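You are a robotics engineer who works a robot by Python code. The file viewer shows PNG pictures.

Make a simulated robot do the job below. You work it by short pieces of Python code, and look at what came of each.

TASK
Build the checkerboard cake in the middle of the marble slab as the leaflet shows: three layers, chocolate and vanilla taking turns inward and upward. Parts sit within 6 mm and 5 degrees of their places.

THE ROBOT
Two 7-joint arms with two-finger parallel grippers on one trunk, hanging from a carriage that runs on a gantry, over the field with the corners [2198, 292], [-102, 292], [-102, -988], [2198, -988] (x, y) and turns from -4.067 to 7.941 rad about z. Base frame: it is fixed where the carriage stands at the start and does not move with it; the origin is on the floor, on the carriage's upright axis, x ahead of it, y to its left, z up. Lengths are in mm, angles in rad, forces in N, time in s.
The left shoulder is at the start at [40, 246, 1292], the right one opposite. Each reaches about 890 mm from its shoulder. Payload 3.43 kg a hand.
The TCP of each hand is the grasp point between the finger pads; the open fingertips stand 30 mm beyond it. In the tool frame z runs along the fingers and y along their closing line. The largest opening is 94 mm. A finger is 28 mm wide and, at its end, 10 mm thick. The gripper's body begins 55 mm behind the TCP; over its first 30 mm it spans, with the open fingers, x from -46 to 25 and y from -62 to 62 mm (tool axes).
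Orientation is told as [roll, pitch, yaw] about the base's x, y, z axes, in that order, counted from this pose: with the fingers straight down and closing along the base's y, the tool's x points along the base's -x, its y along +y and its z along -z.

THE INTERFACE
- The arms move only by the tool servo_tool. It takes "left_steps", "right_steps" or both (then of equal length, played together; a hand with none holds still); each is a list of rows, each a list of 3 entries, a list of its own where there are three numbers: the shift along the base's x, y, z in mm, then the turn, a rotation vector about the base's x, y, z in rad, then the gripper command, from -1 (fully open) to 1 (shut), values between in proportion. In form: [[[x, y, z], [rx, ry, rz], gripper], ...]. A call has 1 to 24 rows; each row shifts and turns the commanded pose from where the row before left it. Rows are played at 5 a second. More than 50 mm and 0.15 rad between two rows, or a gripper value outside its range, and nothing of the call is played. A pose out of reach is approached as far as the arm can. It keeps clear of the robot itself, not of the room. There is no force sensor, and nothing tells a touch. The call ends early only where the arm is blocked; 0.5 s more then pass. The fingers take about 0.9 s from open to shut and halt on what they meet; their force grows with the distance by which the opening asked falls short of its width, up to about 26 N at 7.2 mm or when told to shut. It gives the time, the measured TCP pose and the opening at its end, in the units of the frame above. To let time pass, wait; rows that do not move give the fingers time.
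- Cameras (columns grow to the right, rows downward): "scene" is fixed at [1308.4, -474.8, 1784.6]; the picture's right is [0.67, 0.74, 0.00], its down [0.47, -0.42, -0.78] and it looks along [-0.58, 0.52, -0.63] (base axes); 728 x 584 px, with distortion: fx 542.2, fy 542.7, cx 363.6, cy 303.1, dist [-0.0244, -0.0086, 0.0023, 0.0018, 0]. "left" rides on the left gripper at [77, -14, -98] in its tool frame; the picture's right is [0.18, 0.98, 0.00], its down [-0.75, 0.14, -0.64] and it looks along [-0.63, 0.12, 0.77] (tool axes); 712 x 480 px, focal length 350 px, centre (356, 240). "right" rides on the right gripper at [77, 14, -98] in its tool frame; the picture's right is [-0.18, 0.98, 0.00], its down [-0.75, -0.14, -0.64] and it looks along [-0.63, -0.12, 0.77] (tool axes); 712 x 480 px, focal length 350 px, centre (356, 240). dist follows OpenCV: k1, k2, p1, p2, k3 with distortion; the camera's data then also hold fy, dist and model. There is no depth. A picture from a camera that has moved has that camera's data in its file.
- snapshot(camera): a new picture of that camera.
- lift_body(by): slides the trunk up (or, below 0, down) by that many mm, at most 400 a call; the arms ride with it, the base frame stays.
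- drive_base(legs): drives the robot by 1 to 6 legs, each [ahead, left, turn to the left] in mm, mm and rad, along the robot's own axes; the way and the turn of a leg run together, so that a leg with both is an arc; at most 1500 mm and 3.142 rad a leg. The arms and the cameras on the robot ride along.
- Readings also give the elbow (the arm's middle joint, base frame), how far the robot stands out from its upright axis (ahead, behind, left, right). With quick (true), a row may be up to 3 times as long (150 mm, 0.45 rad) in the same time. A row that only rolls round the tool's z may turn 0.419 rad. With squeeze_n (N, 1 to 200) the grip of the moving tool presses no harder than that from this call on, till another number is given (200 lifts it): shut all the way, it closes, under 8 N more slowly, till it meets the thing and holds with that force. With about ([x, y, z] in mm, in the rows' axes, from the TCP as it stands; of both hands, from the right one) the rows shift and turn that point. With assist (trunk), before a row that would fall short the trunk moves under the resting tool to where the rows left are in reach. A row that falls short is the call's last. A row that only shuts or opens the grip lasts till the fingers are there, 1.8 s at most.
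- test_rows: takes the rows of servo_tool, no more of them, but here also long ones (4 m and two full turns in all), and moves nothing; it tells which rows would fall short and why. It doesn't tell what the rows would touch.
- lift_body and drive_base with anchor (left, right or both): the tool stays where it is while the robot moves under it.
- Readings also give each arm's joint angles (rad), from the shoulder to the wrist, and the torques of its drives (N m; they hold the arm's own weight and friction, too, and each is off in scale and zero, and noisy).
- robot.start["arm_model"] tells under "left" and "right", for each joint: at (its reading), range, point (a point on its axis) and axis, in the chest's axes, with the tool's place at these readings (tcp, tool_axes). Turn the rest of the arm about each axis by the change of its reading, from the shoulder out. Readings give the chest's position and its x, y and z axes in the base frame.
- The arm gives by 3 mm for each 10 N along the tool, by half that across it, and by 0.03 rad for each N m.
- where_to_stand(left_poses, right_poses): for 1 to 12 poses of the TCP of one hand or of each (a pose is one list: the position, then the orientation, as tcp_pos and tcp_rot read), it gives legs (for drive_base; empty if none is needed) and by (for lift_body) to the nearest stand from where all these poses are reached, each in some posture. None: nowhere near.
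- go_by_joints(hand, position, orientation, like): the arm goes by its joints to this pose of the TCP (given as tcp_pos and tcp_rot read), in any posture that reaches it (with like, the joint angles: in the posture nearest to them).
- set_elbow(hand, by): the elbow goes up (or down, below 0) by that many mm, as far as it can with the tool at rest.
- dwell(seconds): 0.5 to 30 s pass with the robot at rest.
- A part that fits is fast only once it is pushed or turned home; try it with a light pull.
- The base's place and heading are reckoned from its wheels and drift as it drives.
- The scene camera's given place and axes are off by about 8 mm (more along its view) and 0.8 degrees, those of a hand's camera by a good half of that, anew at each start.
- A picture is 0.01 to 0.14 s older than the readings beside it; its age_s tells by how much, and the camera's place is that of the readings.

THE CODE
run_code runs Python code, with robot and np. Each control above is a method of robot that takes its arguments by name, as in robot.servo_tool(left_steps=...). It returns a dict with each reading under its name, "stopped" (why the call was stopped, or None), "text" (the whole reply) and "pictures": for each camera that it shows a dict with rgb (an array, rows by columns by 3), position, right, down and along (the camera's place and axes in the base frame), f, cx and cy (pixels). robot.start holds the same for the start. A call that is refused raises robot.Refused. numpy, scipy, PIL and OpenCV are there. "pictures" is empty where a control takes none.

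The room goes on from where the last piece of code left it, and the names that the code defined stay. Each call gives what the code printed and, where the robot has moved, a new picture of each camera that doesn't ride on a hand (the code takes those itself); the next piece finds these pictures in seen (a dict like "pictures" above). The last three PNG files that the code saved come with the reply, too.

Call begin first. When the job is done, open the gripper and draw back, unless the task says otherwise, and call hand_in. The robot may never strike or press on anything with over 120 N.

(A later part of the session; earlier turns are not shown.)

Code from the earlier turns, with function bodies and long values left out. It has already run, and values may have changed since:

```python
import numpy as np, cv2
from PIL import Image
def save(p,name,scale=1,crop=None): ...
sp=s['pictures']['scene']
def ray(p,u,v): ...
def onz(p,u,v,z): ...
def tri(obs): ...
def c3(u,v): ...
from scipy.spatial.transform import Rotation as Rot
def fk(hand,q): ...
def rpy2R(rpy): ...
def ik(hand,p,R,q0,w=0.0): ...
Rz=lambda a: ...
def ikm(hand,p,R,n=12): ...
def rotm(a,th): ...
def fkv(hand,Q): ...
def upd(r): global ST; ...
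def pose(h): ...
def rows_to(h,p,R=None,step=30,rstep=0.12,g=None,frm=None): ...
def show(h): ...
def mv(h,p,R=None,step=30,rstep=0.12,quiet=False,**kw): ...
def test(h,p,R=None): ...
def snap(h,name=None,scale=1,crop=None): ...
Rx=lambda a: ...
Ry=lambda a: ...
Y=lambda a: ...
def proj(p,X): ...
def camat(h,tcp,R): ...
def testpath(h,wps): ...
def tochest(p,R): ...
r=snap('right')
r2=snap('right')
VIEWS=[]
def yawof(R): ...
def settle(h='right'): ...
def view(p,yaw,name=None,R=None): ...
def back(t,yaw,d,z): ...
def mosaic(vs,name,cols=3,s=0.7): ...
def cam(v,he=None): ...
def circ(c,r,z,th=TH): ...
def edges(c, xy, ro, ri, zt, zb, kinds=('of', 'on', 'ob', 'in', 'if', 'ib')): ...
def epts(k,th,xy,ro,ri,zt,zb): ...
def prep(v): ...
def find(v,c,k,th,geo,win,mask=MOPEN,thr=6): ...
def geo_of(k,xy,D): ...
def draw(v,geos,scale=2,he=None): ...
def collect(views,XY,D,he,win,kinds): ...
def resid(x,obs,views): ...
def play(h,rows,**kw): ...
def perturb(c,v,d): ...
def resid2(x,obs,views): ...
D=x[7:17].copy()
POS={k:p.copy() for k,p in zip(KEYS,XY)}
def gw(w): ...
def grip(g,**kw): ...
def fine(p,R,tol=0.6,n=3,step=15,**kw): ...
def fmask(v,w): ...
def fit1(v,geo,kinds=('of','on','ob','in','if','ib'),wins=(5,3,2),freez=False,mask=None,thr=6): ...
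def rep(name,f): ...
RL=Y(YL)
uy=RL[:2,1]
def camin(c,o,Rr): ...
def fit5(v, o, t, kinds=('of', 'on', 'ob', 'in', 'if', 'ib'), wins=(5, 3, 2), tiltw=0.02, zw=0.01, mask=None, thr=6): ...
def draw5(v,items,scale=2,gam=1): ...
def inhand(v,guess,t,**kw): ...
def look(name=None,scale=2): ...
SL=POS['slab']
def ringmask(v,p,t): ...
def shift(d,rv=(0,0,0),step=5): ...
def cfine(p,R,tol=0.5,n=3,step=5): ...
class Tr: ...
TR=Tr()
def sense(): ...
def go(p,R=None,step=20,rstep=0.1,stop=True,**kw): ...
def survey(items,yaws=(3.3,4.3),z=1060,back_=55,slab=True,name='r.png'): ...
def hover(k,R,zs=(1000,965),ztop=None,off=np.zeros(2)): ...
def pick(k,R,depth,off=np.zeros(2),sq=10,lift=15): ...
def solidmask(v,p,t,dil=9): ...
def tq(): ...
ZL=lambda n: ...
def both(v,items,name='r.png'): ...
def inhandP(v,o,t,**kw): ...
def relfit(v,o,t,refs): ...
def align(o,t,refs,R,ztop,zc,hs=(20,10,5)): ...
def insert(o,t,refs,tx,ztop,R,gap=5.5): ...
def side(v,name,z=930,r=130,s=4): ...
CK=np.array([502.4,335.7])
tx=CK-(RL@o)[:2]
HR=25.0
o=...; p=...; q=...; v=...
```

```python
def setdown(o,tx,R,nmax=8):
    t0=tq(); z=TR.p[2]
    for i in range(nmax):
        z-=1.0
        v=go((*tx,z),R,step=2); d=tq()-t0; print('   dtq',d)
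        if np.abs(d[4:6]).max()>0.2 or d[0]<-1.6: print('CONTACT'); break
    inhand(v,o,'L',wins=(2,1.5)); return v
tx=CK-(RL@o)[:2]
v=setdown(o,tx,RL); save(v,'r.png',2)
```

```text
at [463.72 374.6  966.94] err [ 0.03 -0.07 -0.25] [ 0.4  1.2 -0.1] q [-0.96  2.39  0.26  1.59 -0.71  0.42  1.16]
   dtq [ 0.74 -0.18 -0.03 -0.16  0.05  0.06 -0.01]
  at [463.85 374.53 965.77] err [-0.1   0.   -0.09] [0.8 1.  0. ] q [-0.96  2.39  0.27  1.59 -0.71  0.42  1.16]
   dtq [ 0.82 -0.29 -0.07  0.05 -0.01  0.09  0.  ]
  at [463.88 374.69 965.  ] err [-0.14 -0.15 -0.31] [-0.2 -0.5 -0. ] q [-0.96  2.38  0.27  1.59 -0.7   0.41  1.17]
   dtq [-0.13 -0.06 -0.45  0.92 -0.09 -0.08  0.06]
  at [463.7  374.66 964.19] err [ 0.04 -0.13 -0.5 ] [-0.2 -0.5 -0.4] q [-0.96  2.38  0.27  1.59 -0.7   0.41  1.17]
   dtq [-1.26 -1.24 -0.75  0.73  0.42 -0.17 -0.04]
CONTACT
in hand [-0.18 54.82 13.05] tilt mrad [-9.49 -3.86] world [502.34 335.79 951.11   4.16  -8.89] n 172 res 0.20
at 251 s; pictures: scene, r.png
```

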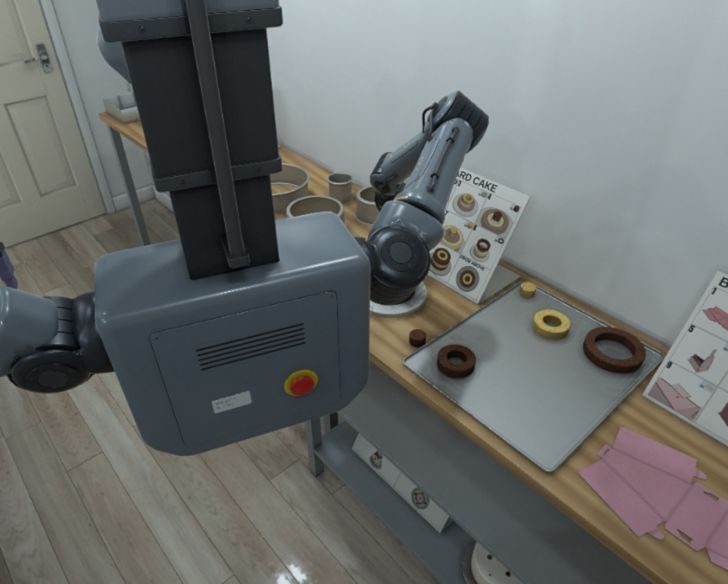

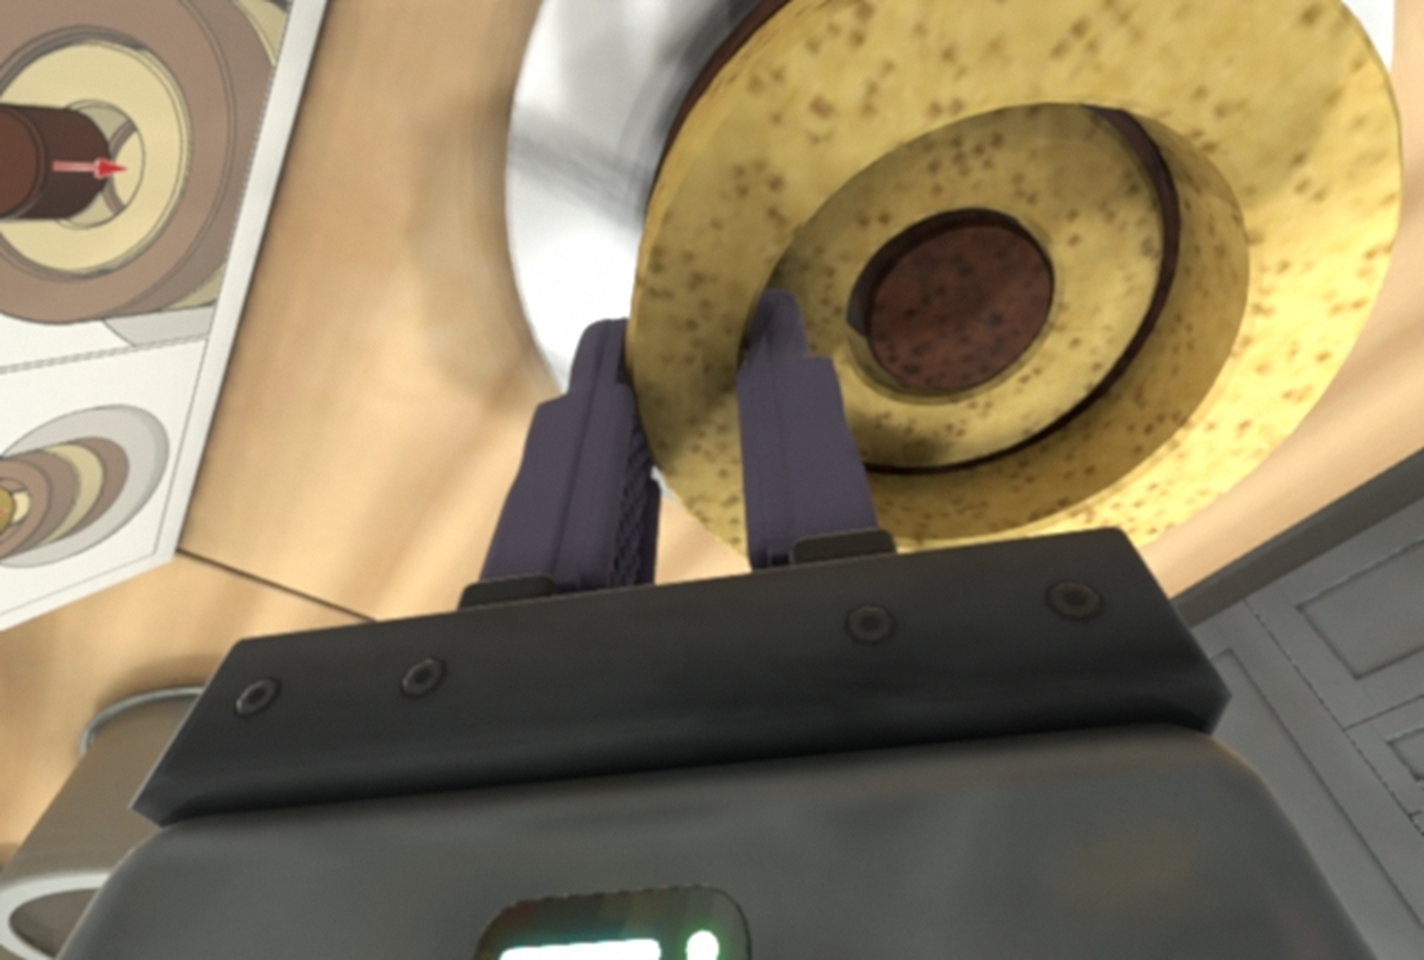

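```python
grip(gw(44)); TR.P+=1
go(TR.p+[0,0,45],step=8,stop=False)
grip(-1)
v=go(back(CK,3.927,35,1040),RL)
qs=both(v,[(CK,'L',951,('of','on','in','if'))],'a.png'); L2=qs[0]
f=fit1(v,geo_of('slab',SL,D),kinds=('of','on'),mask=solidmask(v,L2,'L')); rep('slab',f)
go((700,320,1030),RL,step=30,stop=False)
v=hover('cM',RL,(1000,970,955))
```

```text
width 44.2
width 93.9
  at [ 526.87  360.01 1039.12] err [0.28 0.44 0.88] [-1.2 -2.  -1.7] q [-0.57  2.27  0.1   1.87 -0.84  0.39  1.13]
L [502.14 335.8  951.59   1.4    3.85] n 223 res 0.19
slab [501.5  335.45] ztop 901.4 n 50 res 0.01
STOPPED None
time_s: 260.9
left_tcp_pos: [348.4, -494.6, 1255.4]
left_tcp_rot: [0.0, -0.001, 2.792]
left_gripper_width: 94.2
left_joint angles: [0.225, 2.375, 0.093, 2.257, -1.239, 0.81, 2.344]
left_joint torques: [5.86, 10.21, 5.75, -5.94, 0.1, 0.06, 0.02]
left_elbow: [593.9, -671.4, 1540.7]
right_tcp_pos: [785.5, 271.0, 1003.9]
right_tcp_rot: [-0.001, -0.003, -2.354]
right_gripper_width: 93.9
right_joint angles: [0.469, 2.258, -1.115, 2.512, -0.787, -0.003, 0.846]
right_joint torques: [1.15, 6.8, 4.1, -1.37, 0.04, 0.02, -0.53]
right_elbow: [988.1, 253.2, 1471.3]
right hand out of reach, approached as far as the arm can: row 6 (row 6: joint 4 at its end (1 is at the shoulder); short by 16.0 mm and 0.0 rad)
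right joints allow a turn about the tool's z of: [2.094, -3.84]
trunk travel left (down, up): [-525.0, 256.0]
robot x, y, heading: [773.6, -224.7, 2.789]
stands out: [363.0, 118.0, 562.0, 600.0]
chest position: [774.2, -227.1, 1292.4]
chest axes: [[-0.9394, 0.3427, 0.0002], [-0.3427, -0.9394, 0.0], [0.0002, -0.0001, 1.0]]
Traceback (most recent call last):
  File "code46", line 9, in <module>
    v=hover('cM',RL,(1000,970,955))
  File "code33", line 6, in hover
    v=go((*(POS[k]+off),z),R,step=20)
  File "code31", line 20, in go
    play('right',[[(d/n).tolist(),(rv/n).tolist(),GR['right']]]*n,**kw); TR.move(d,rv)
    ~~~~^^^^^^^^^^^^^^^^^^^^^^^^^^^^^^^^^^^^^^^^^^^^^^^^^^^^^^^^^^^^^^^
  File "code22", line 7, in play
    print('STOPPED',r['stopped']); print(r['text']); raise RuntimeError('stopped')
                                                     ^^^^^^^^^^^^^^^^^^^^^^^^^^^^^
RuntimeError: stopped
at 261 s; pictures: scene, a.png
```

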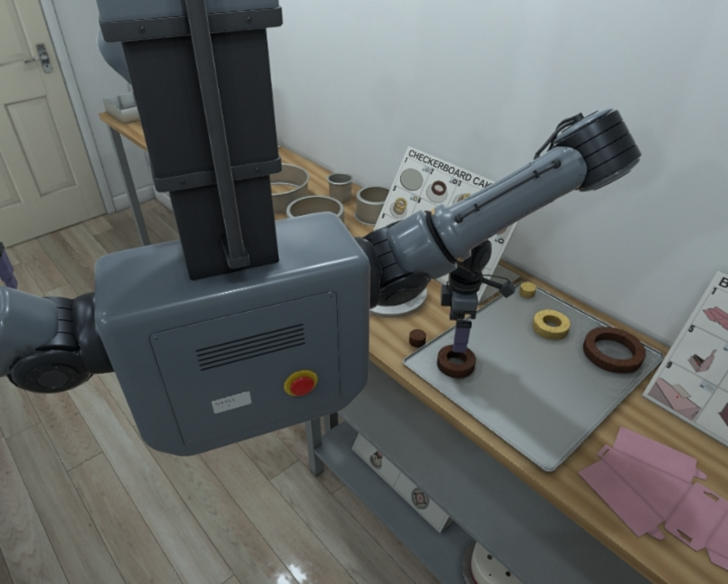

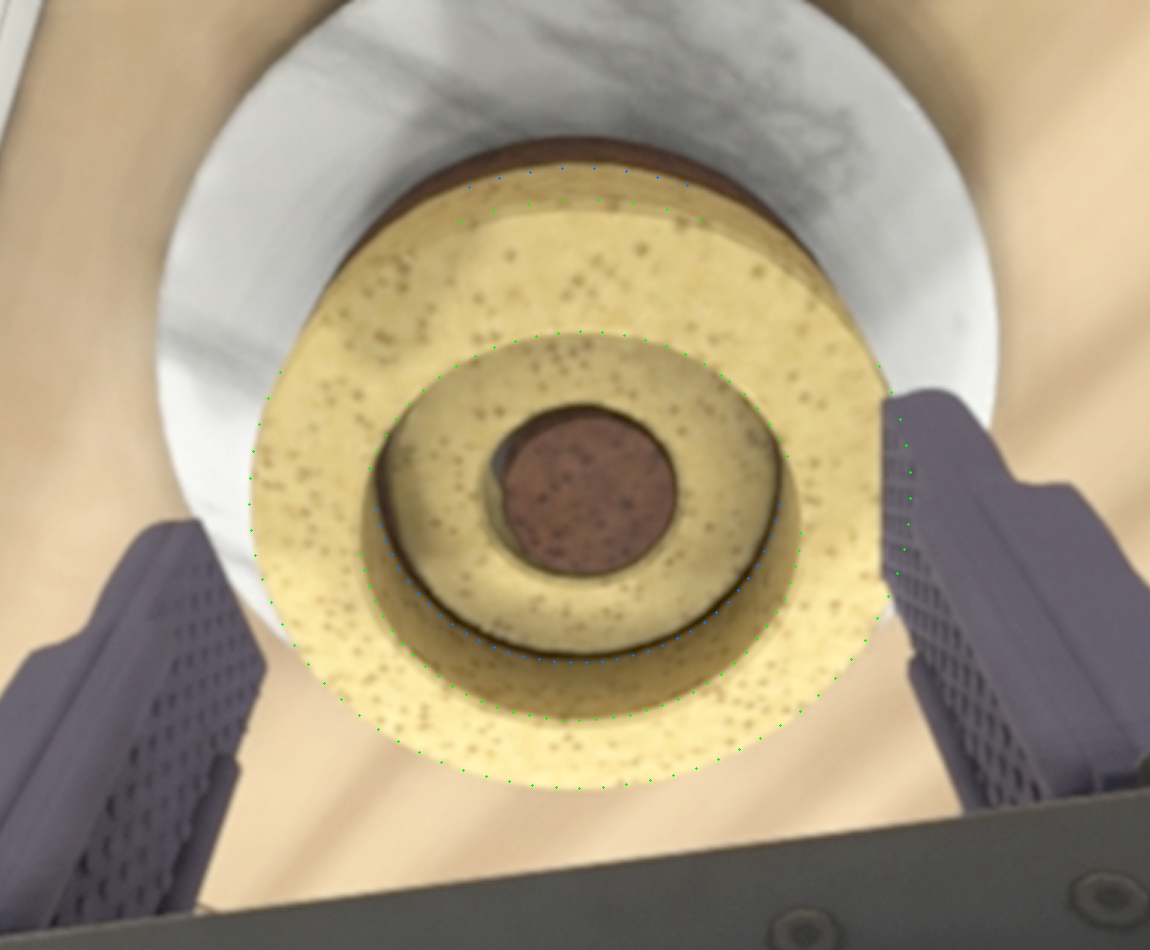

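```python
settle(); TR=Tr(); v=sense()
for z in (975,965,955,938):
    print(z); testpath('right',[((790,285,985),RL),((*POS['cM'],z),RL)])
```

```text
975
every row is in reach
965
every row is in reach
955
every row is in reach
938
every row is in reach
at 261 s; pictures: scene
```

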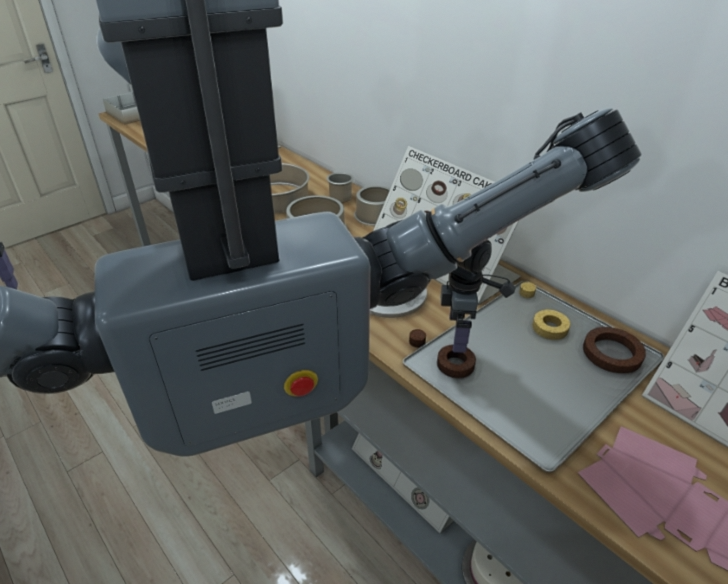

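```python
go((790,285,985),RL,step=10); TR=Tr(); sense()
v=hover('cM',RL,(968,960,954))
o=pick('cM',RL,7,sq=12)
```

```text
at [789.1  284.87 985.05] err [ 0.9   0.13 -0.05] [ 1.2 -0.3 -1. ] q [ 0.45  2.21 -1.17  2.45 -0.75 -0.03  0.79]
  at [798.46 262.16 968.16] err [-0.77  0.57 -0.16] [-1.5  1.9  2.5] q [ 0.44  2.19 -1.24  2.49 -0.71 -0.13  0.8 ]
cM [798.   261.72] ztop 915.3 n 276 res 0.22
  at [797.73 263.16 960.07] err [-0.04 -0.43 -0.07] [-0.9  1.8  1.7] q [ 0.43  2.16 -1.25  2.48 -0.7  -0.15  0.8 ]
cM [797.99 262.05] ztop 915.3 n 299 res 0.23
  at [797.78 263.25 953.79] err [-0.1  -0.51  0.21] [-0.7  1.3  1.7] q [ 0.43  2.14 -1.26  2.47 -0.7  -0.17  0.79]
cM [798.   262.16] ztop 915.3 n 299 res 0.24
  at [798.11 262.31 947.29] err [-0.12 -0.2   0.02] [ 0.6  0.4 -0.5] q [ 0.42  2.13 -1.27  2.46 -0.68 -0.18  0.78]
  at [798.15 262.12 938.36] err [-0.16 -0.01 -0.06] [ 0.8  0.2 -0.5] q [ 0.41  2.1  -1.29  2.44 -0.67 -0.2   0.77]
in hand [-0.01  0.17 23.79] tilt mrad [0.01 1.62] world [798.27 261.97 914.57   0.35   0.9 ] n 289 res 0.22
width 85.6
  at [797.94 261.79 952.95] err [0.05 0.32 0.36] [ 2.   0.9 -1.3] q [ 0.42  2.14 -1.26  2.47 -0.69 -0.17  0.78]
in hand [-0.12  0.14 23.96] tilt mrad [7.02 6.27] world [797.98 261.56 928.99  -2.58   8.52] n 266 res 0.22
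w 85.6
at 272 s; pictures: scene, r.png
```

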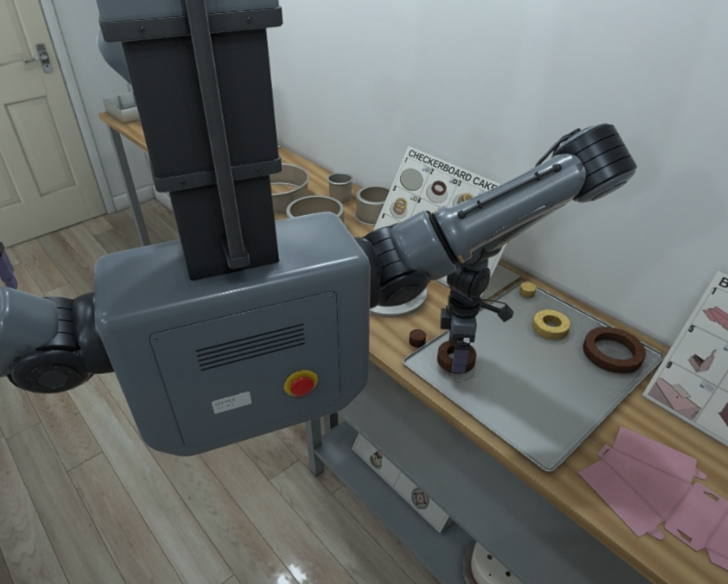

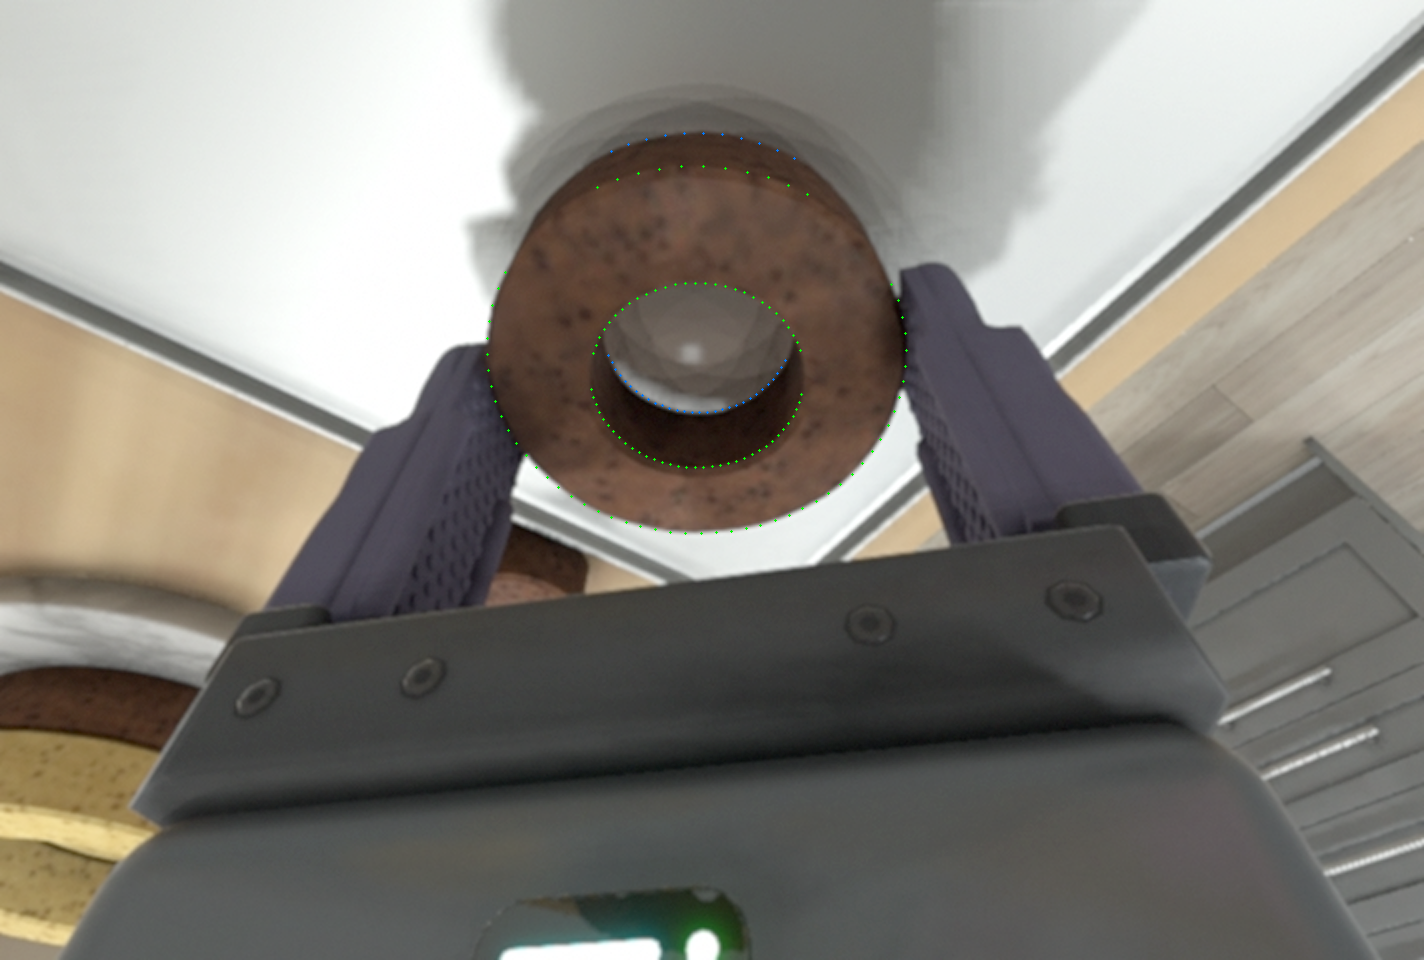

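```python
go((795,320,975),RL,step=12,stop=False)
v=go((750,360,1030),RL,step=15); o,p=inhand(v,o,'M')
assert v['w']>84
Z2=951.6
refs=[(L2[:2],'L',Z2,('of','on','in'))]
o,tx,q=align(o,'M',refs,RL,Z2,1030)
```

```text
at [ 750.06  360.37 1030.36] err [-0.06 -0.37 -0.36] [-2.2 -4.2 -1.7] q [ 0.44  2.18 -0.94  2.23 -0.92  0.2   0.75]
in hand [ 0.04  0.18 23.83] tilt mrad [13.08  6.2 ] world [ 750.12  360.32 1006.52   -2.67   17.87] n 264 res 0.21
  at [ 501.14  334.84 1029.27] err [0.84 1.06 0.73] [-4.4 -4.3 -1.1] q [-0.73  2.21  0.36  1.84 -0.99  0.31  1.15]
  at [ 502.31  336.27 1018.34] err [-0.33 -0.37 -0.28] [ 1.2  1.7 -0.4] q [-0.76  2.21  0.36  1.83 -0.97  0.31  1.15]
in hand [ 0.04  0.12 23.7 ] tilt mrad [ 1.   -0.38] world [502.46 336.18 994.64  -2.13  -1.23] n 267 res 0.17
   ref L [502.2  335.69 951.61] n 82 res 0.22 held-ref [0.27 0.49]
   tq [15.03  4.63  6.23 -4.86  0.08 -0.06 -0.55]
  at [ 502.05  335.9  1008.4 ] err [ 0.03 -0.15 -0.47] [ 0.7  0.9 -0.4] q [-0.79  2.21  0.36  1.83 -0.95  0.29  1.15]
in hand [ 0.04  0.09 23.56] tilt mrad [-5.33 -0.87] world [502.16 335.85 984.84   2.42  -5.31] n 245 res 0.04
   ref L [502.57 336.25 951.47] n 77 res 0.19 held-ref [-0.41 -0.4 ]
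   tq [14.83  4.33  6.03 -4.6   0.14 -0.08 -0.57]
  at [ 502.26  335.5  1003.09] err [ 0.03  0.5  -0.3 ] [ 0.7  0.8 -0.3] q [-0.81  2.21  0.36  1.82 -0.94  0.29  1.15]
in hand [-0.02  0.07 23.61] tilt mrad [-4.07 -1.36] world [502.32 335.43 979.48   1.22  -4.68] n 243 res 0.19
   ref L [502.79 335.88 951.44] n 85 res 0.16 held-ref [-0.47 -0.45]
   tq [15.45  4.44  5.85 -4.78  0.15 -0.08 -0.51]
at 283 s; pictures: scene, r.png
```

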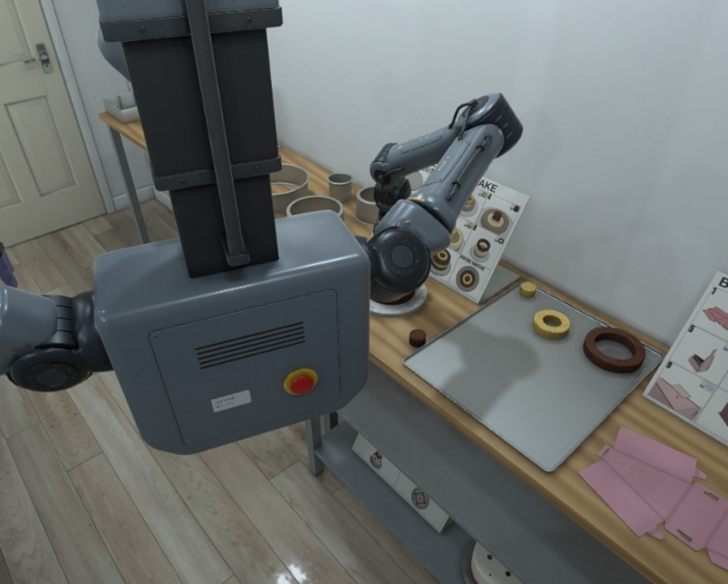

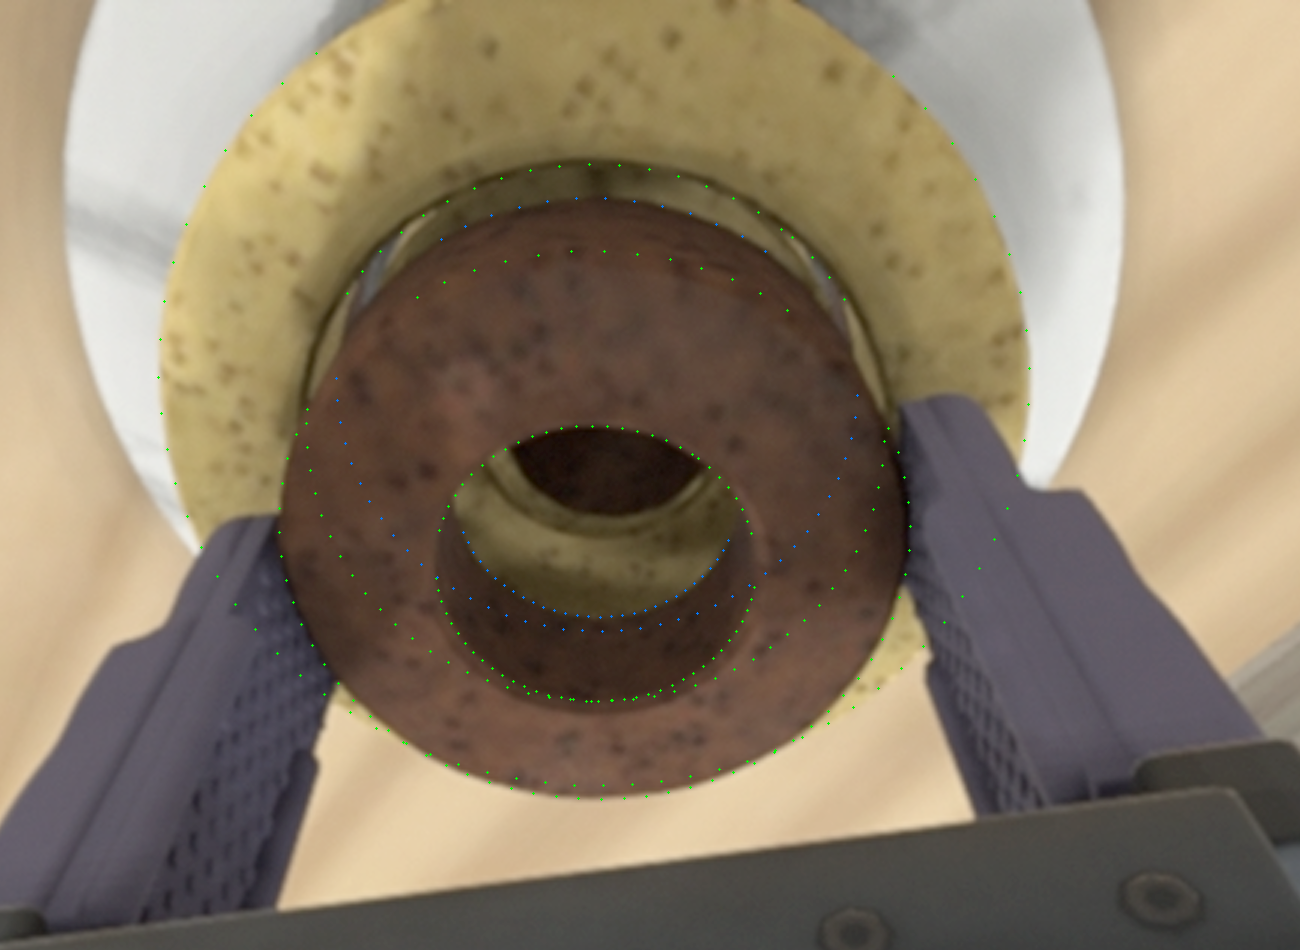

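```python
tx=np.array([502.5,335.9])-(RL@o)[:2]
o,p,q=insert(o,'M',refs,tx,Z2,RL,gap=5)
ok=p[2]-q[0][2]<14 and np.hypot(p[3],p[4])<40
print('ok',ok)
if ok:
    grip(-1); TR.P+=0.5
    go(TR.p+[0,0,40],step=8,stop=False)
    v=go(back(CK,3.927,25,1030),RL)
    qs=both(v,[(CK,'L',Z2,('of','on')),(CK,'M',Z2,('in','if','ib'))],'a.png')
```

```text
at [502.42 336.28 997.79] err [ 0.05 -0.32  0.04] [0.5 0.6 2.6] q [-0.82  2.21  0.36  1.82 -0.93  0.28  1.16]
in hand [-0.11  0.08 23.7 ] tilt mrad [-4.61 -0.73] world [502.41 336.14 974.09   2.26  -4.38] n 221 res 0.06
   ref L [502.67 335.71 951.9 ] n 83 res 0.19 held-ref [-0.27  0.43]
   dtq [-0.01  0.15  0.06  0.05 -0.05  0.02 -0.02]
  at [502.53 336.35 994.33] err [-0.07 -0.4  -0.24] [0.5 0.8 2.3] q [-0.83  2.21  0.36  1.82 -0.92  0.28  1.16]
in hand [ 0.04  0.12 23.47] tilt mrad [-8.14 -1.21] world [502.67 336.28 970.86   4.41  -7.4 ] n 222 res 0.18
   ref L [502.48 335.82 952.05] n 85 res 0.22 held-ref [0.19 0.46]
   dtq [ 0.   -0.36  0.29  0.27 -0.03  0.03 -0.03]
  at [502.55 336.2  990.34] err [-0.09 -0.24  0.01] [0.7 0.6 0.3] q [-0.84  2.21  0.36  1.81 -0.91  0.27  1.15]
in hand [ 0.16  0.13 23.3 ] tilt mrad [-9.59 -0.69] world [502.77 336.2  967.03   5.59  -7.85] n 221 res 0.17
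   ref L [502.26 335.81 952.08] n 79 res 0.21 held-ref [0.51 0.39]
   dtq [ 0.09 -0.36  0.2  -0.07 -0.02 -0.01 -0.03]
  at [502.58 335.75 986.52] err [-0.11  0.21  0.08] [-0.  -0.3  0.1] q [-0.85  2.21  0.36  1.81 -0.91  0.26  1.15]
in hand [ 0.13  0.11 23.4 ] tilt mrad [-5.51 -0.21] world [502.75 335.76 963.12   3.79  -3.78] n 250 res 0.19
   ref L [502.26 335.48 951.62] n 77 res 0.21 held-ref [0.48 0.29]
   dtq [-0.19 -0.29  0.14  0.73 -0.07 -0.15  0.01]
ok True
width 93.8
  at [ 519.9   353.36 1029.41] err [0.18 0.02 0.59] [ 0.5 -1.   0.3] q [-0.68  2.16  0.3   1.84 -1.    0.31  1.08]
L [502.54 336.16 951.71  -2.09   8.4 ] n 82 res 0.03
M [503.19 335.61 951.2   -9.59  -2.62] n 180 res 0.03
at 292 s; pictures: scene, r.png, a.png
```

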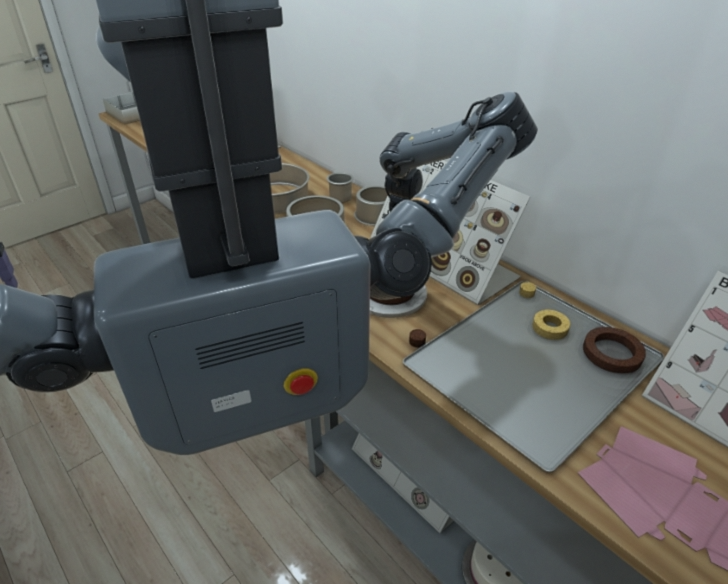

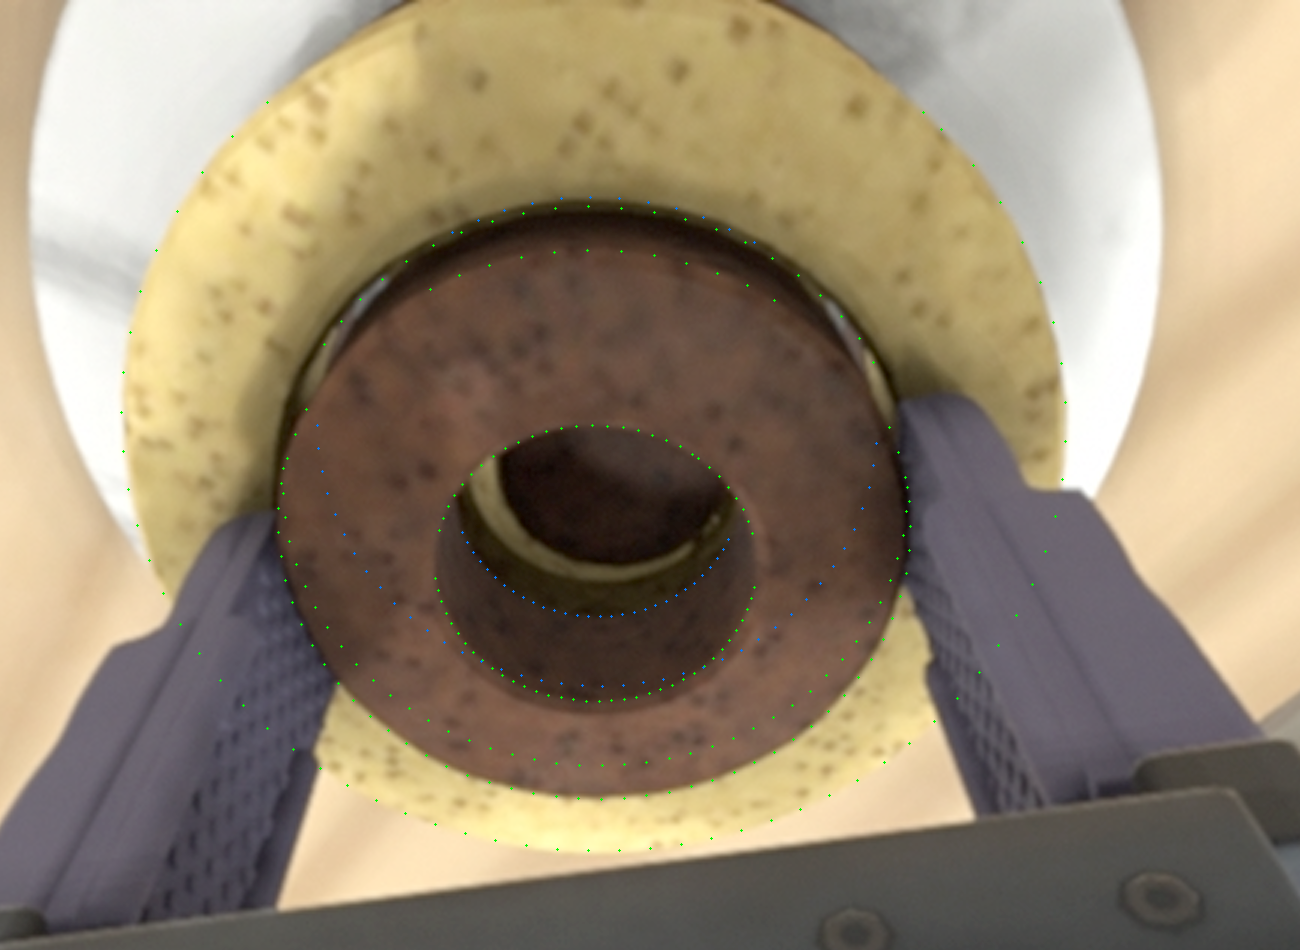

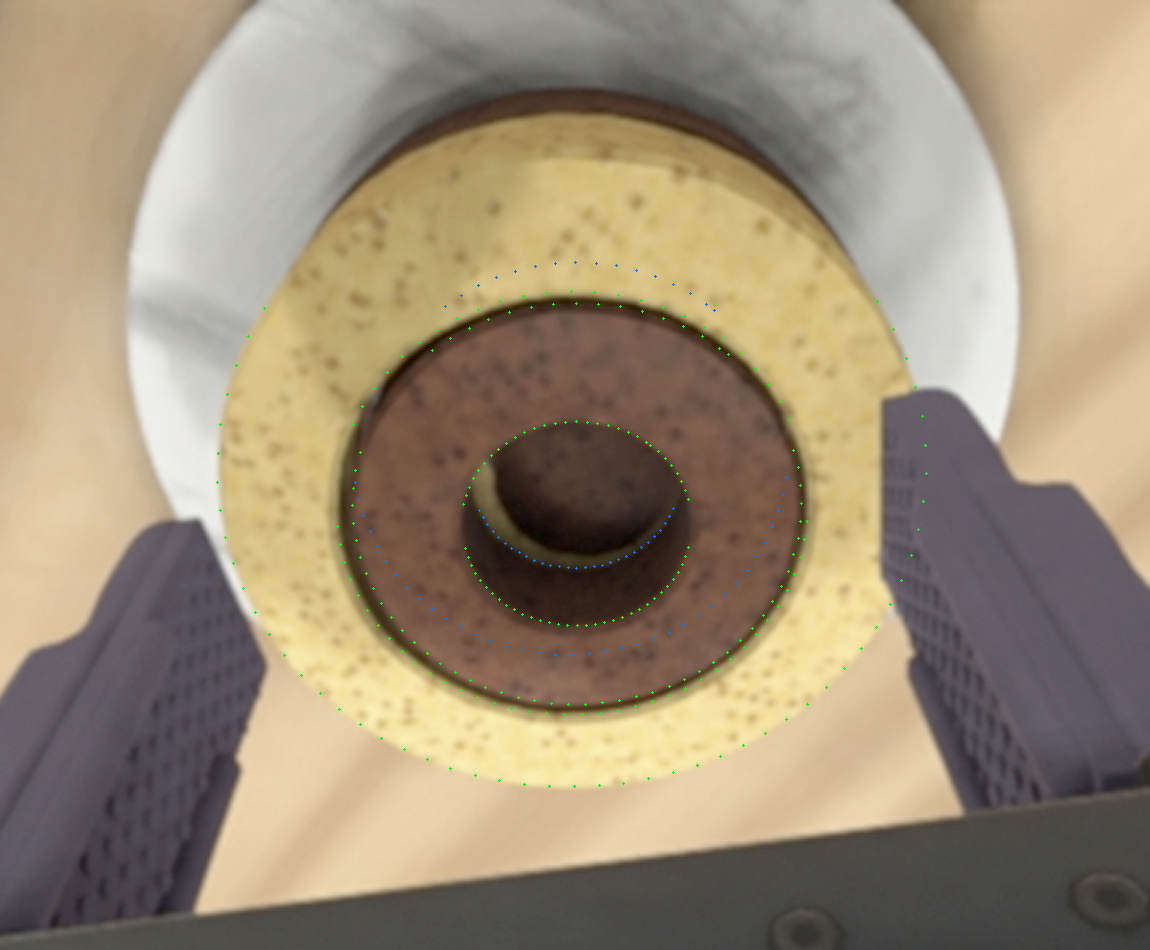

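```python
M2=qs[1][:2].copy(); L2=qs[0][:2].copy()
spc=dict(sp); spc['position']=sp['position']+[6,-11,0]
print('top right',tri([(cam(r),105,267.5),(cam(r2),149,247),(spc,531,196)]))
print('bottom right',onz(spc,477.5,303,888))
w=VIEWS[17]; save(w,'a.png',2)
vv=VIEWS[19]; print(onz(cam(vv),(1117-996)/0.7,(762-672)/0.7,890))
for u,t in [(40,0),(240,270)]: print('wall?',onz(cam(w),u,t,888))
for yw in (np.pi,2.6,3.6):
    testpath('right',[((700,380,1030),RL),((800,520,1000),Y(yw)),((*POS['vP'],985),Y(yw)),((*POS['vP'],938),Y(yw))])
```

```text
top right (array([ 690.5 ,  629.02, 1149.6 ]), [1.2648918872948915, 1.175303985504654, 2.3739591619940223])
bottom right [689.6  475.08 888.  ]
[688.46 475.17 890.  ]
wall? [950.23 693.61 888.  ]
wall? [740.21 762.89 888.  ]
every row is in reach
every row is in reach
every row is in reach
at 292 s; pictures: scene, a.png
```

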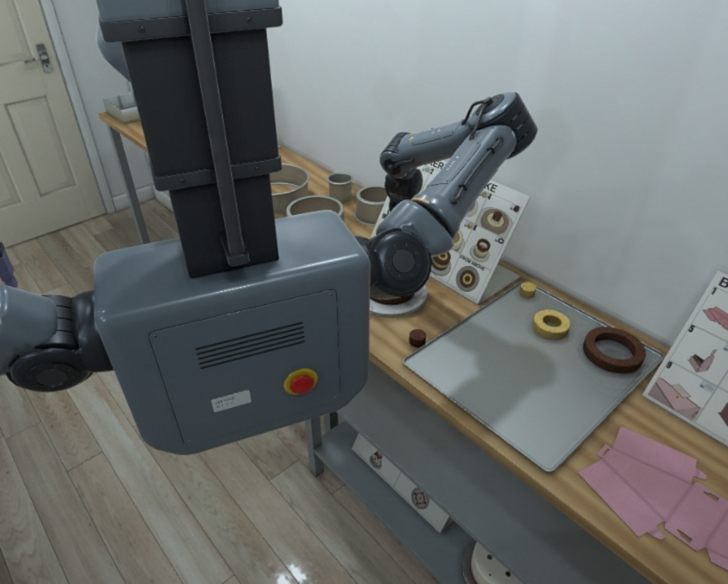

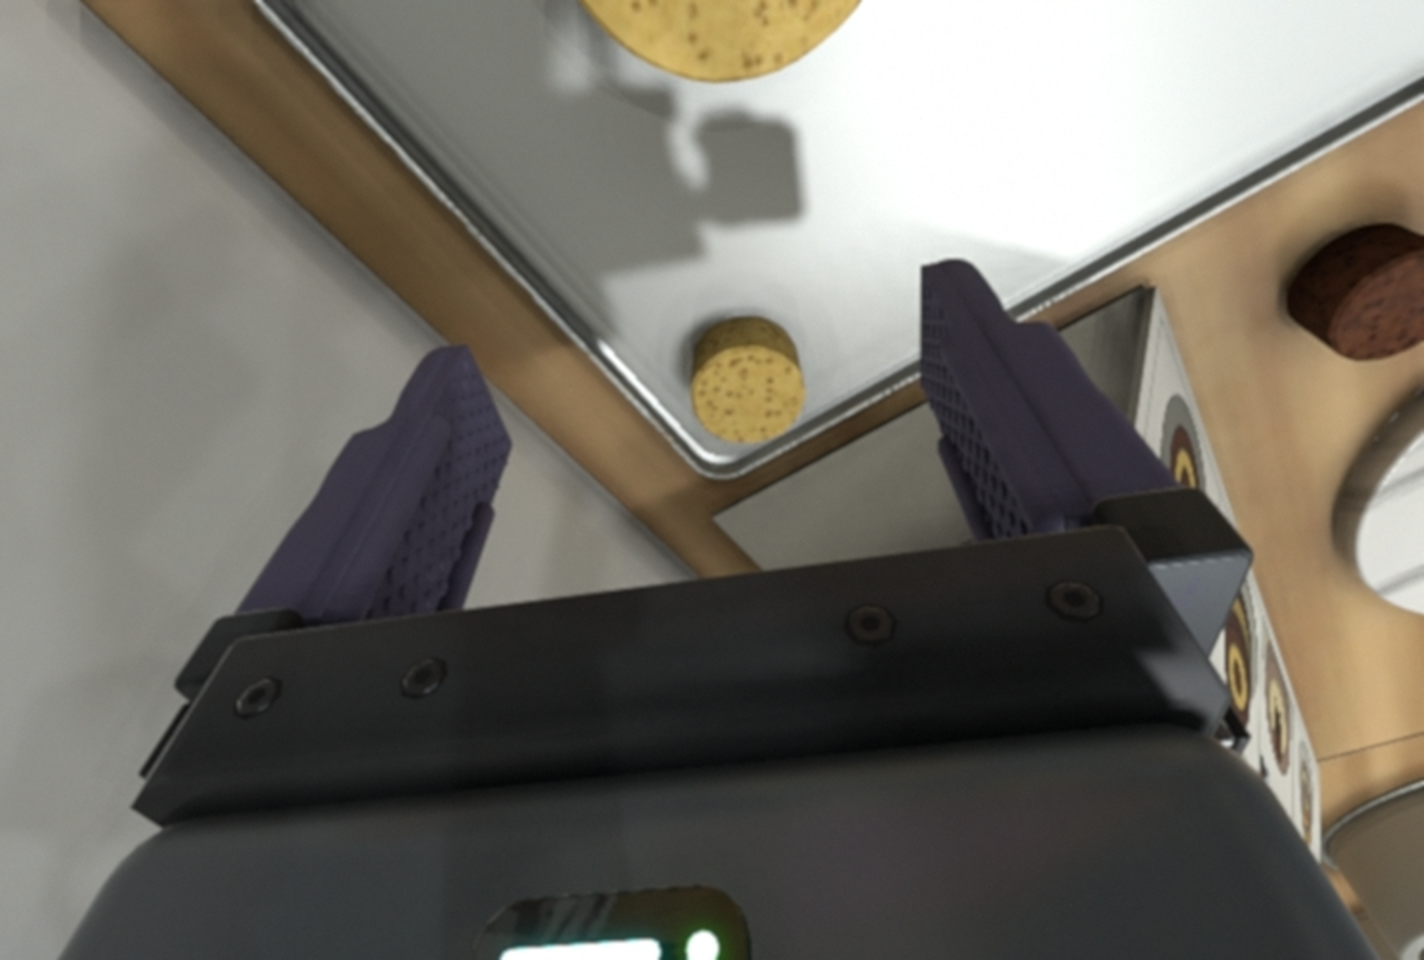

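```python
RV=Y(3.05)@Ry(0.0)
RV=Rot.from_rotvec(-0.18*RV[:,1]).as_matrix()@RV
print(RV[:,2])
testpath('right',[((700,380,1030),RL),((820,520,1000),RV),((790,605,985),RV),((*POS['vP'],938),RV),((790,605,985),RV),((820,500,1000),RV),((700,370,1030),RV),((502,336,1030),RV),((502,336,985),RV)])
grip(gw(56))
go((700,380,1030),RL,step=30,stop=False)
go((830,500,1000),RV,step=25,stop=False)
v=go((790,600,975),RV,step=15)
f=fit1(v,geo_of('vP',POS['vP'],D)); rep('vP',f)
Image.fromarray(draw(v,[f[0]])).save('r.png')
snap('scene','a.png',4,(440,130,680,370));
```

```text
[-0.18  0.02 -0.98]
every row is in reach
width 57.9
  at [789.92 599.05 976.29] err [ 0.08  0.95 -1.29] [-1.   1.3 -0.3] q [ 0.34  1.78 -0.95  1.19 -0.91  0.51  0.97]
vP [747.98 608.41] ztop 915.3 n 178 res 0.24
at 302 s; pictures: scene, r.png, a.png
```

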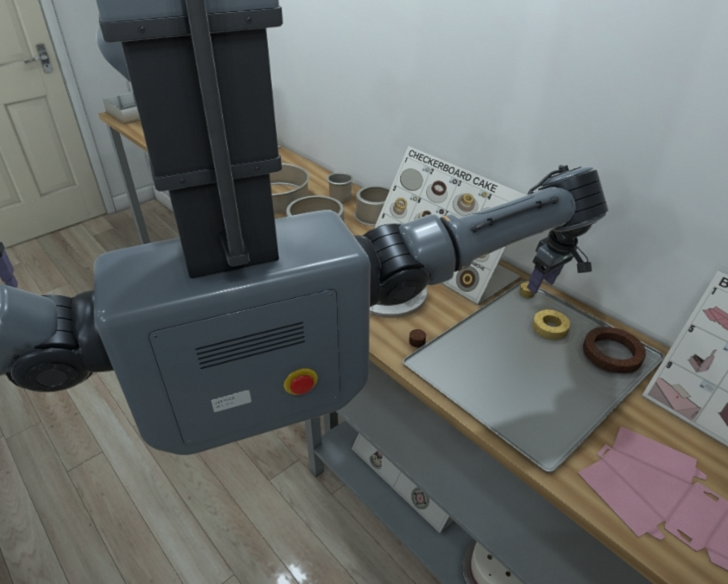

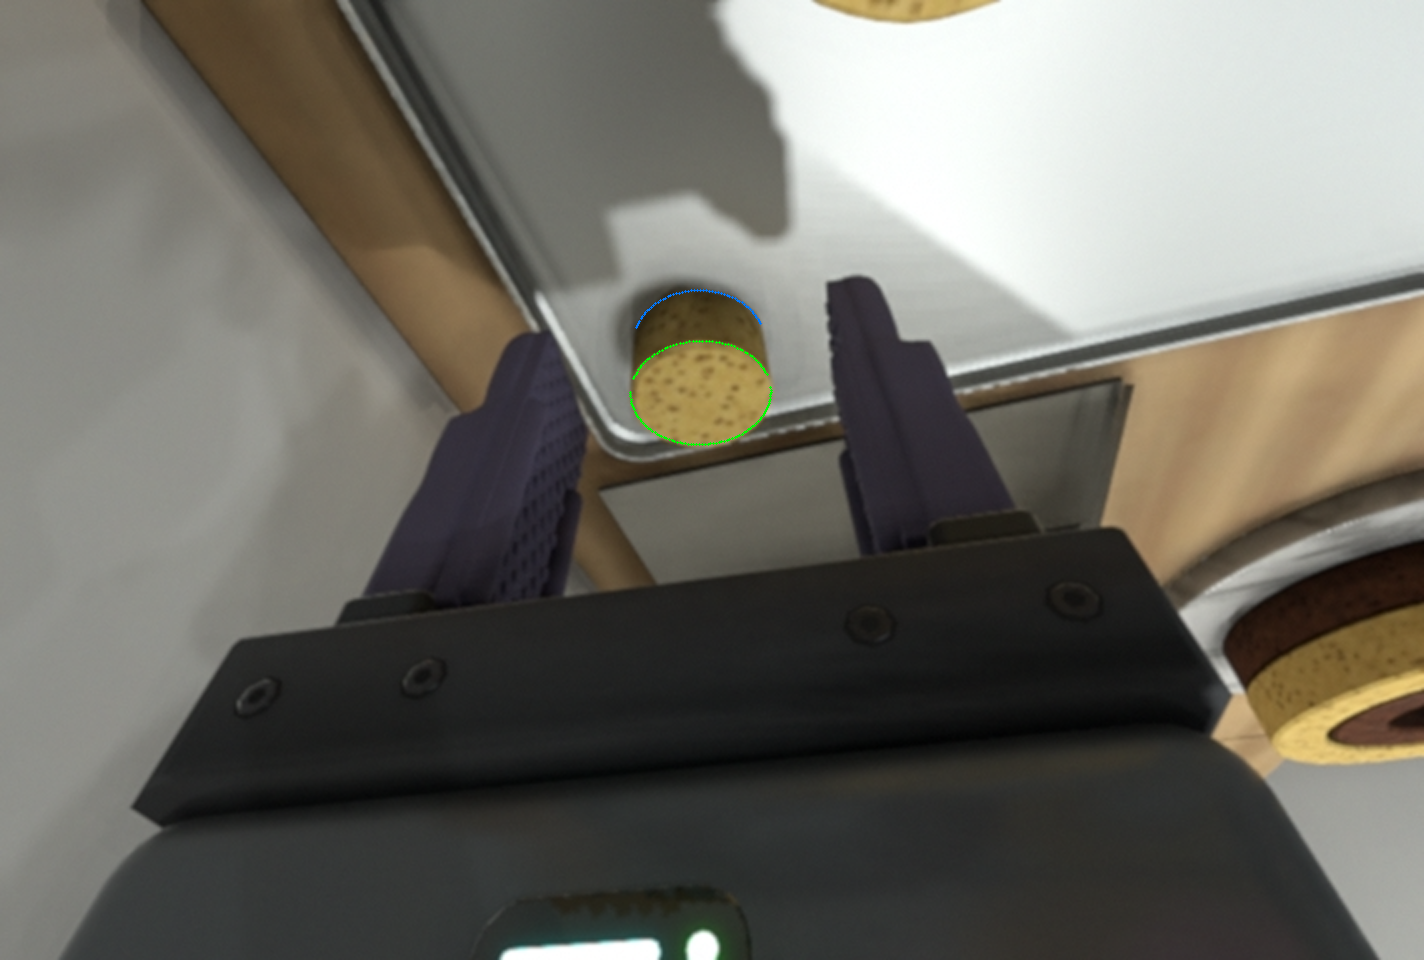

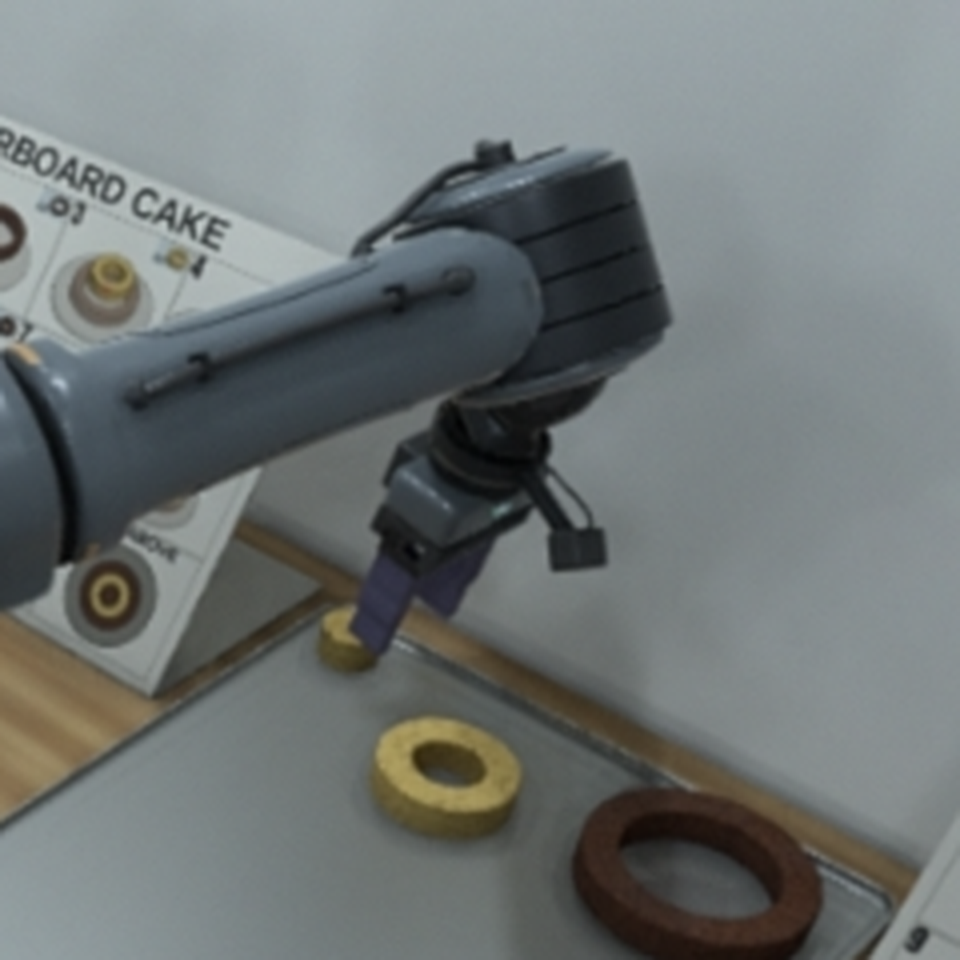

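```python
grip(gw(51))
zt=915.0; off=(-30*RV[:,2])[:2]
v=go((*(POS['vP']+off+[8,0]),962),RV,step=8)
f1=fit1(v,geo_of('vP',POS['vP'],D)); rep('vP',f1); print(tq())
v=go((*(POS['vP']+off),953),RV,step=5)
f2=fit1(v,geo_of('vP',POS['vP'],D)); rep('vP',f2); print(tq())
POS['vP']=(f1[0][0]+f2[0][0])/2
o=pick('vP',RV,6.5,off=off,sq=8,lift=15); print(tq())
```

```text
width 55.2
  at [762.5  607.49 961.94] err [ 0.13 -0.15  0.06] [-0.9  0.9 -0.1] q [ 0.27  1.65 -0.71  1.05 -1.07  0.4   0.85]
vP [747.7  608.45] ztop 915.3 n 143 res 0.28
[ 6.8  15.17  5.77 -3.91  0.45  0.18 -0.54]
  at [754.89 607.7  952.32] err [-0.25 -0.35  0.68] [ 2.1 -1.8 -0.1] q [ 0.27  1.59 -0.65  0.99 -1.13  0.35  0.79]
vP [747.95 608.48] ztop 915.3 n 150 res 0.49
[ 7.15 15.02  5.76 -3.13  0.4   0.09 -0.52]
  at [753.35 607.84 947.56] err [-0.18  0.13 -0.25] [-0.4  0.5 -0.7] q [ 0.27  1.58 -0.64  0.99 -1.13  0.33  0.8 ]
  at [753.52 607.76 939.02] err [-0.35  0.21 -0.21] [-0.1  0.8 -0.6] q [ 0.27  1.56 -0.64  0.98 -1.13  0.33  0.79]
in hand [-0.1  -0.02 23.27] tilt mrad [-178.22   -0.87] world [749.29 608.16 916.14  -0.71   0.14] n 148 res 0.23
width 40.1
  at [752.76 608.01 953.45] err [ 0.41 -0.04  0.36] [-0.6  0.9 -1.4] q [ 0.28  1.59 -0.63  1.   -1.15  0.33  0.8 ]
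in hand [ 0.44  0.44 22.66] tilt mrad [-159.84   -4.36] world [749.13 607.91 931.07  -2.03  18.92] n 70 res 0.17
w 40.1
[ 7.39 14.33  6.03 -3.37  0.38  0.14 -0.54]
at 313 s; pictures: scene, r.png
```

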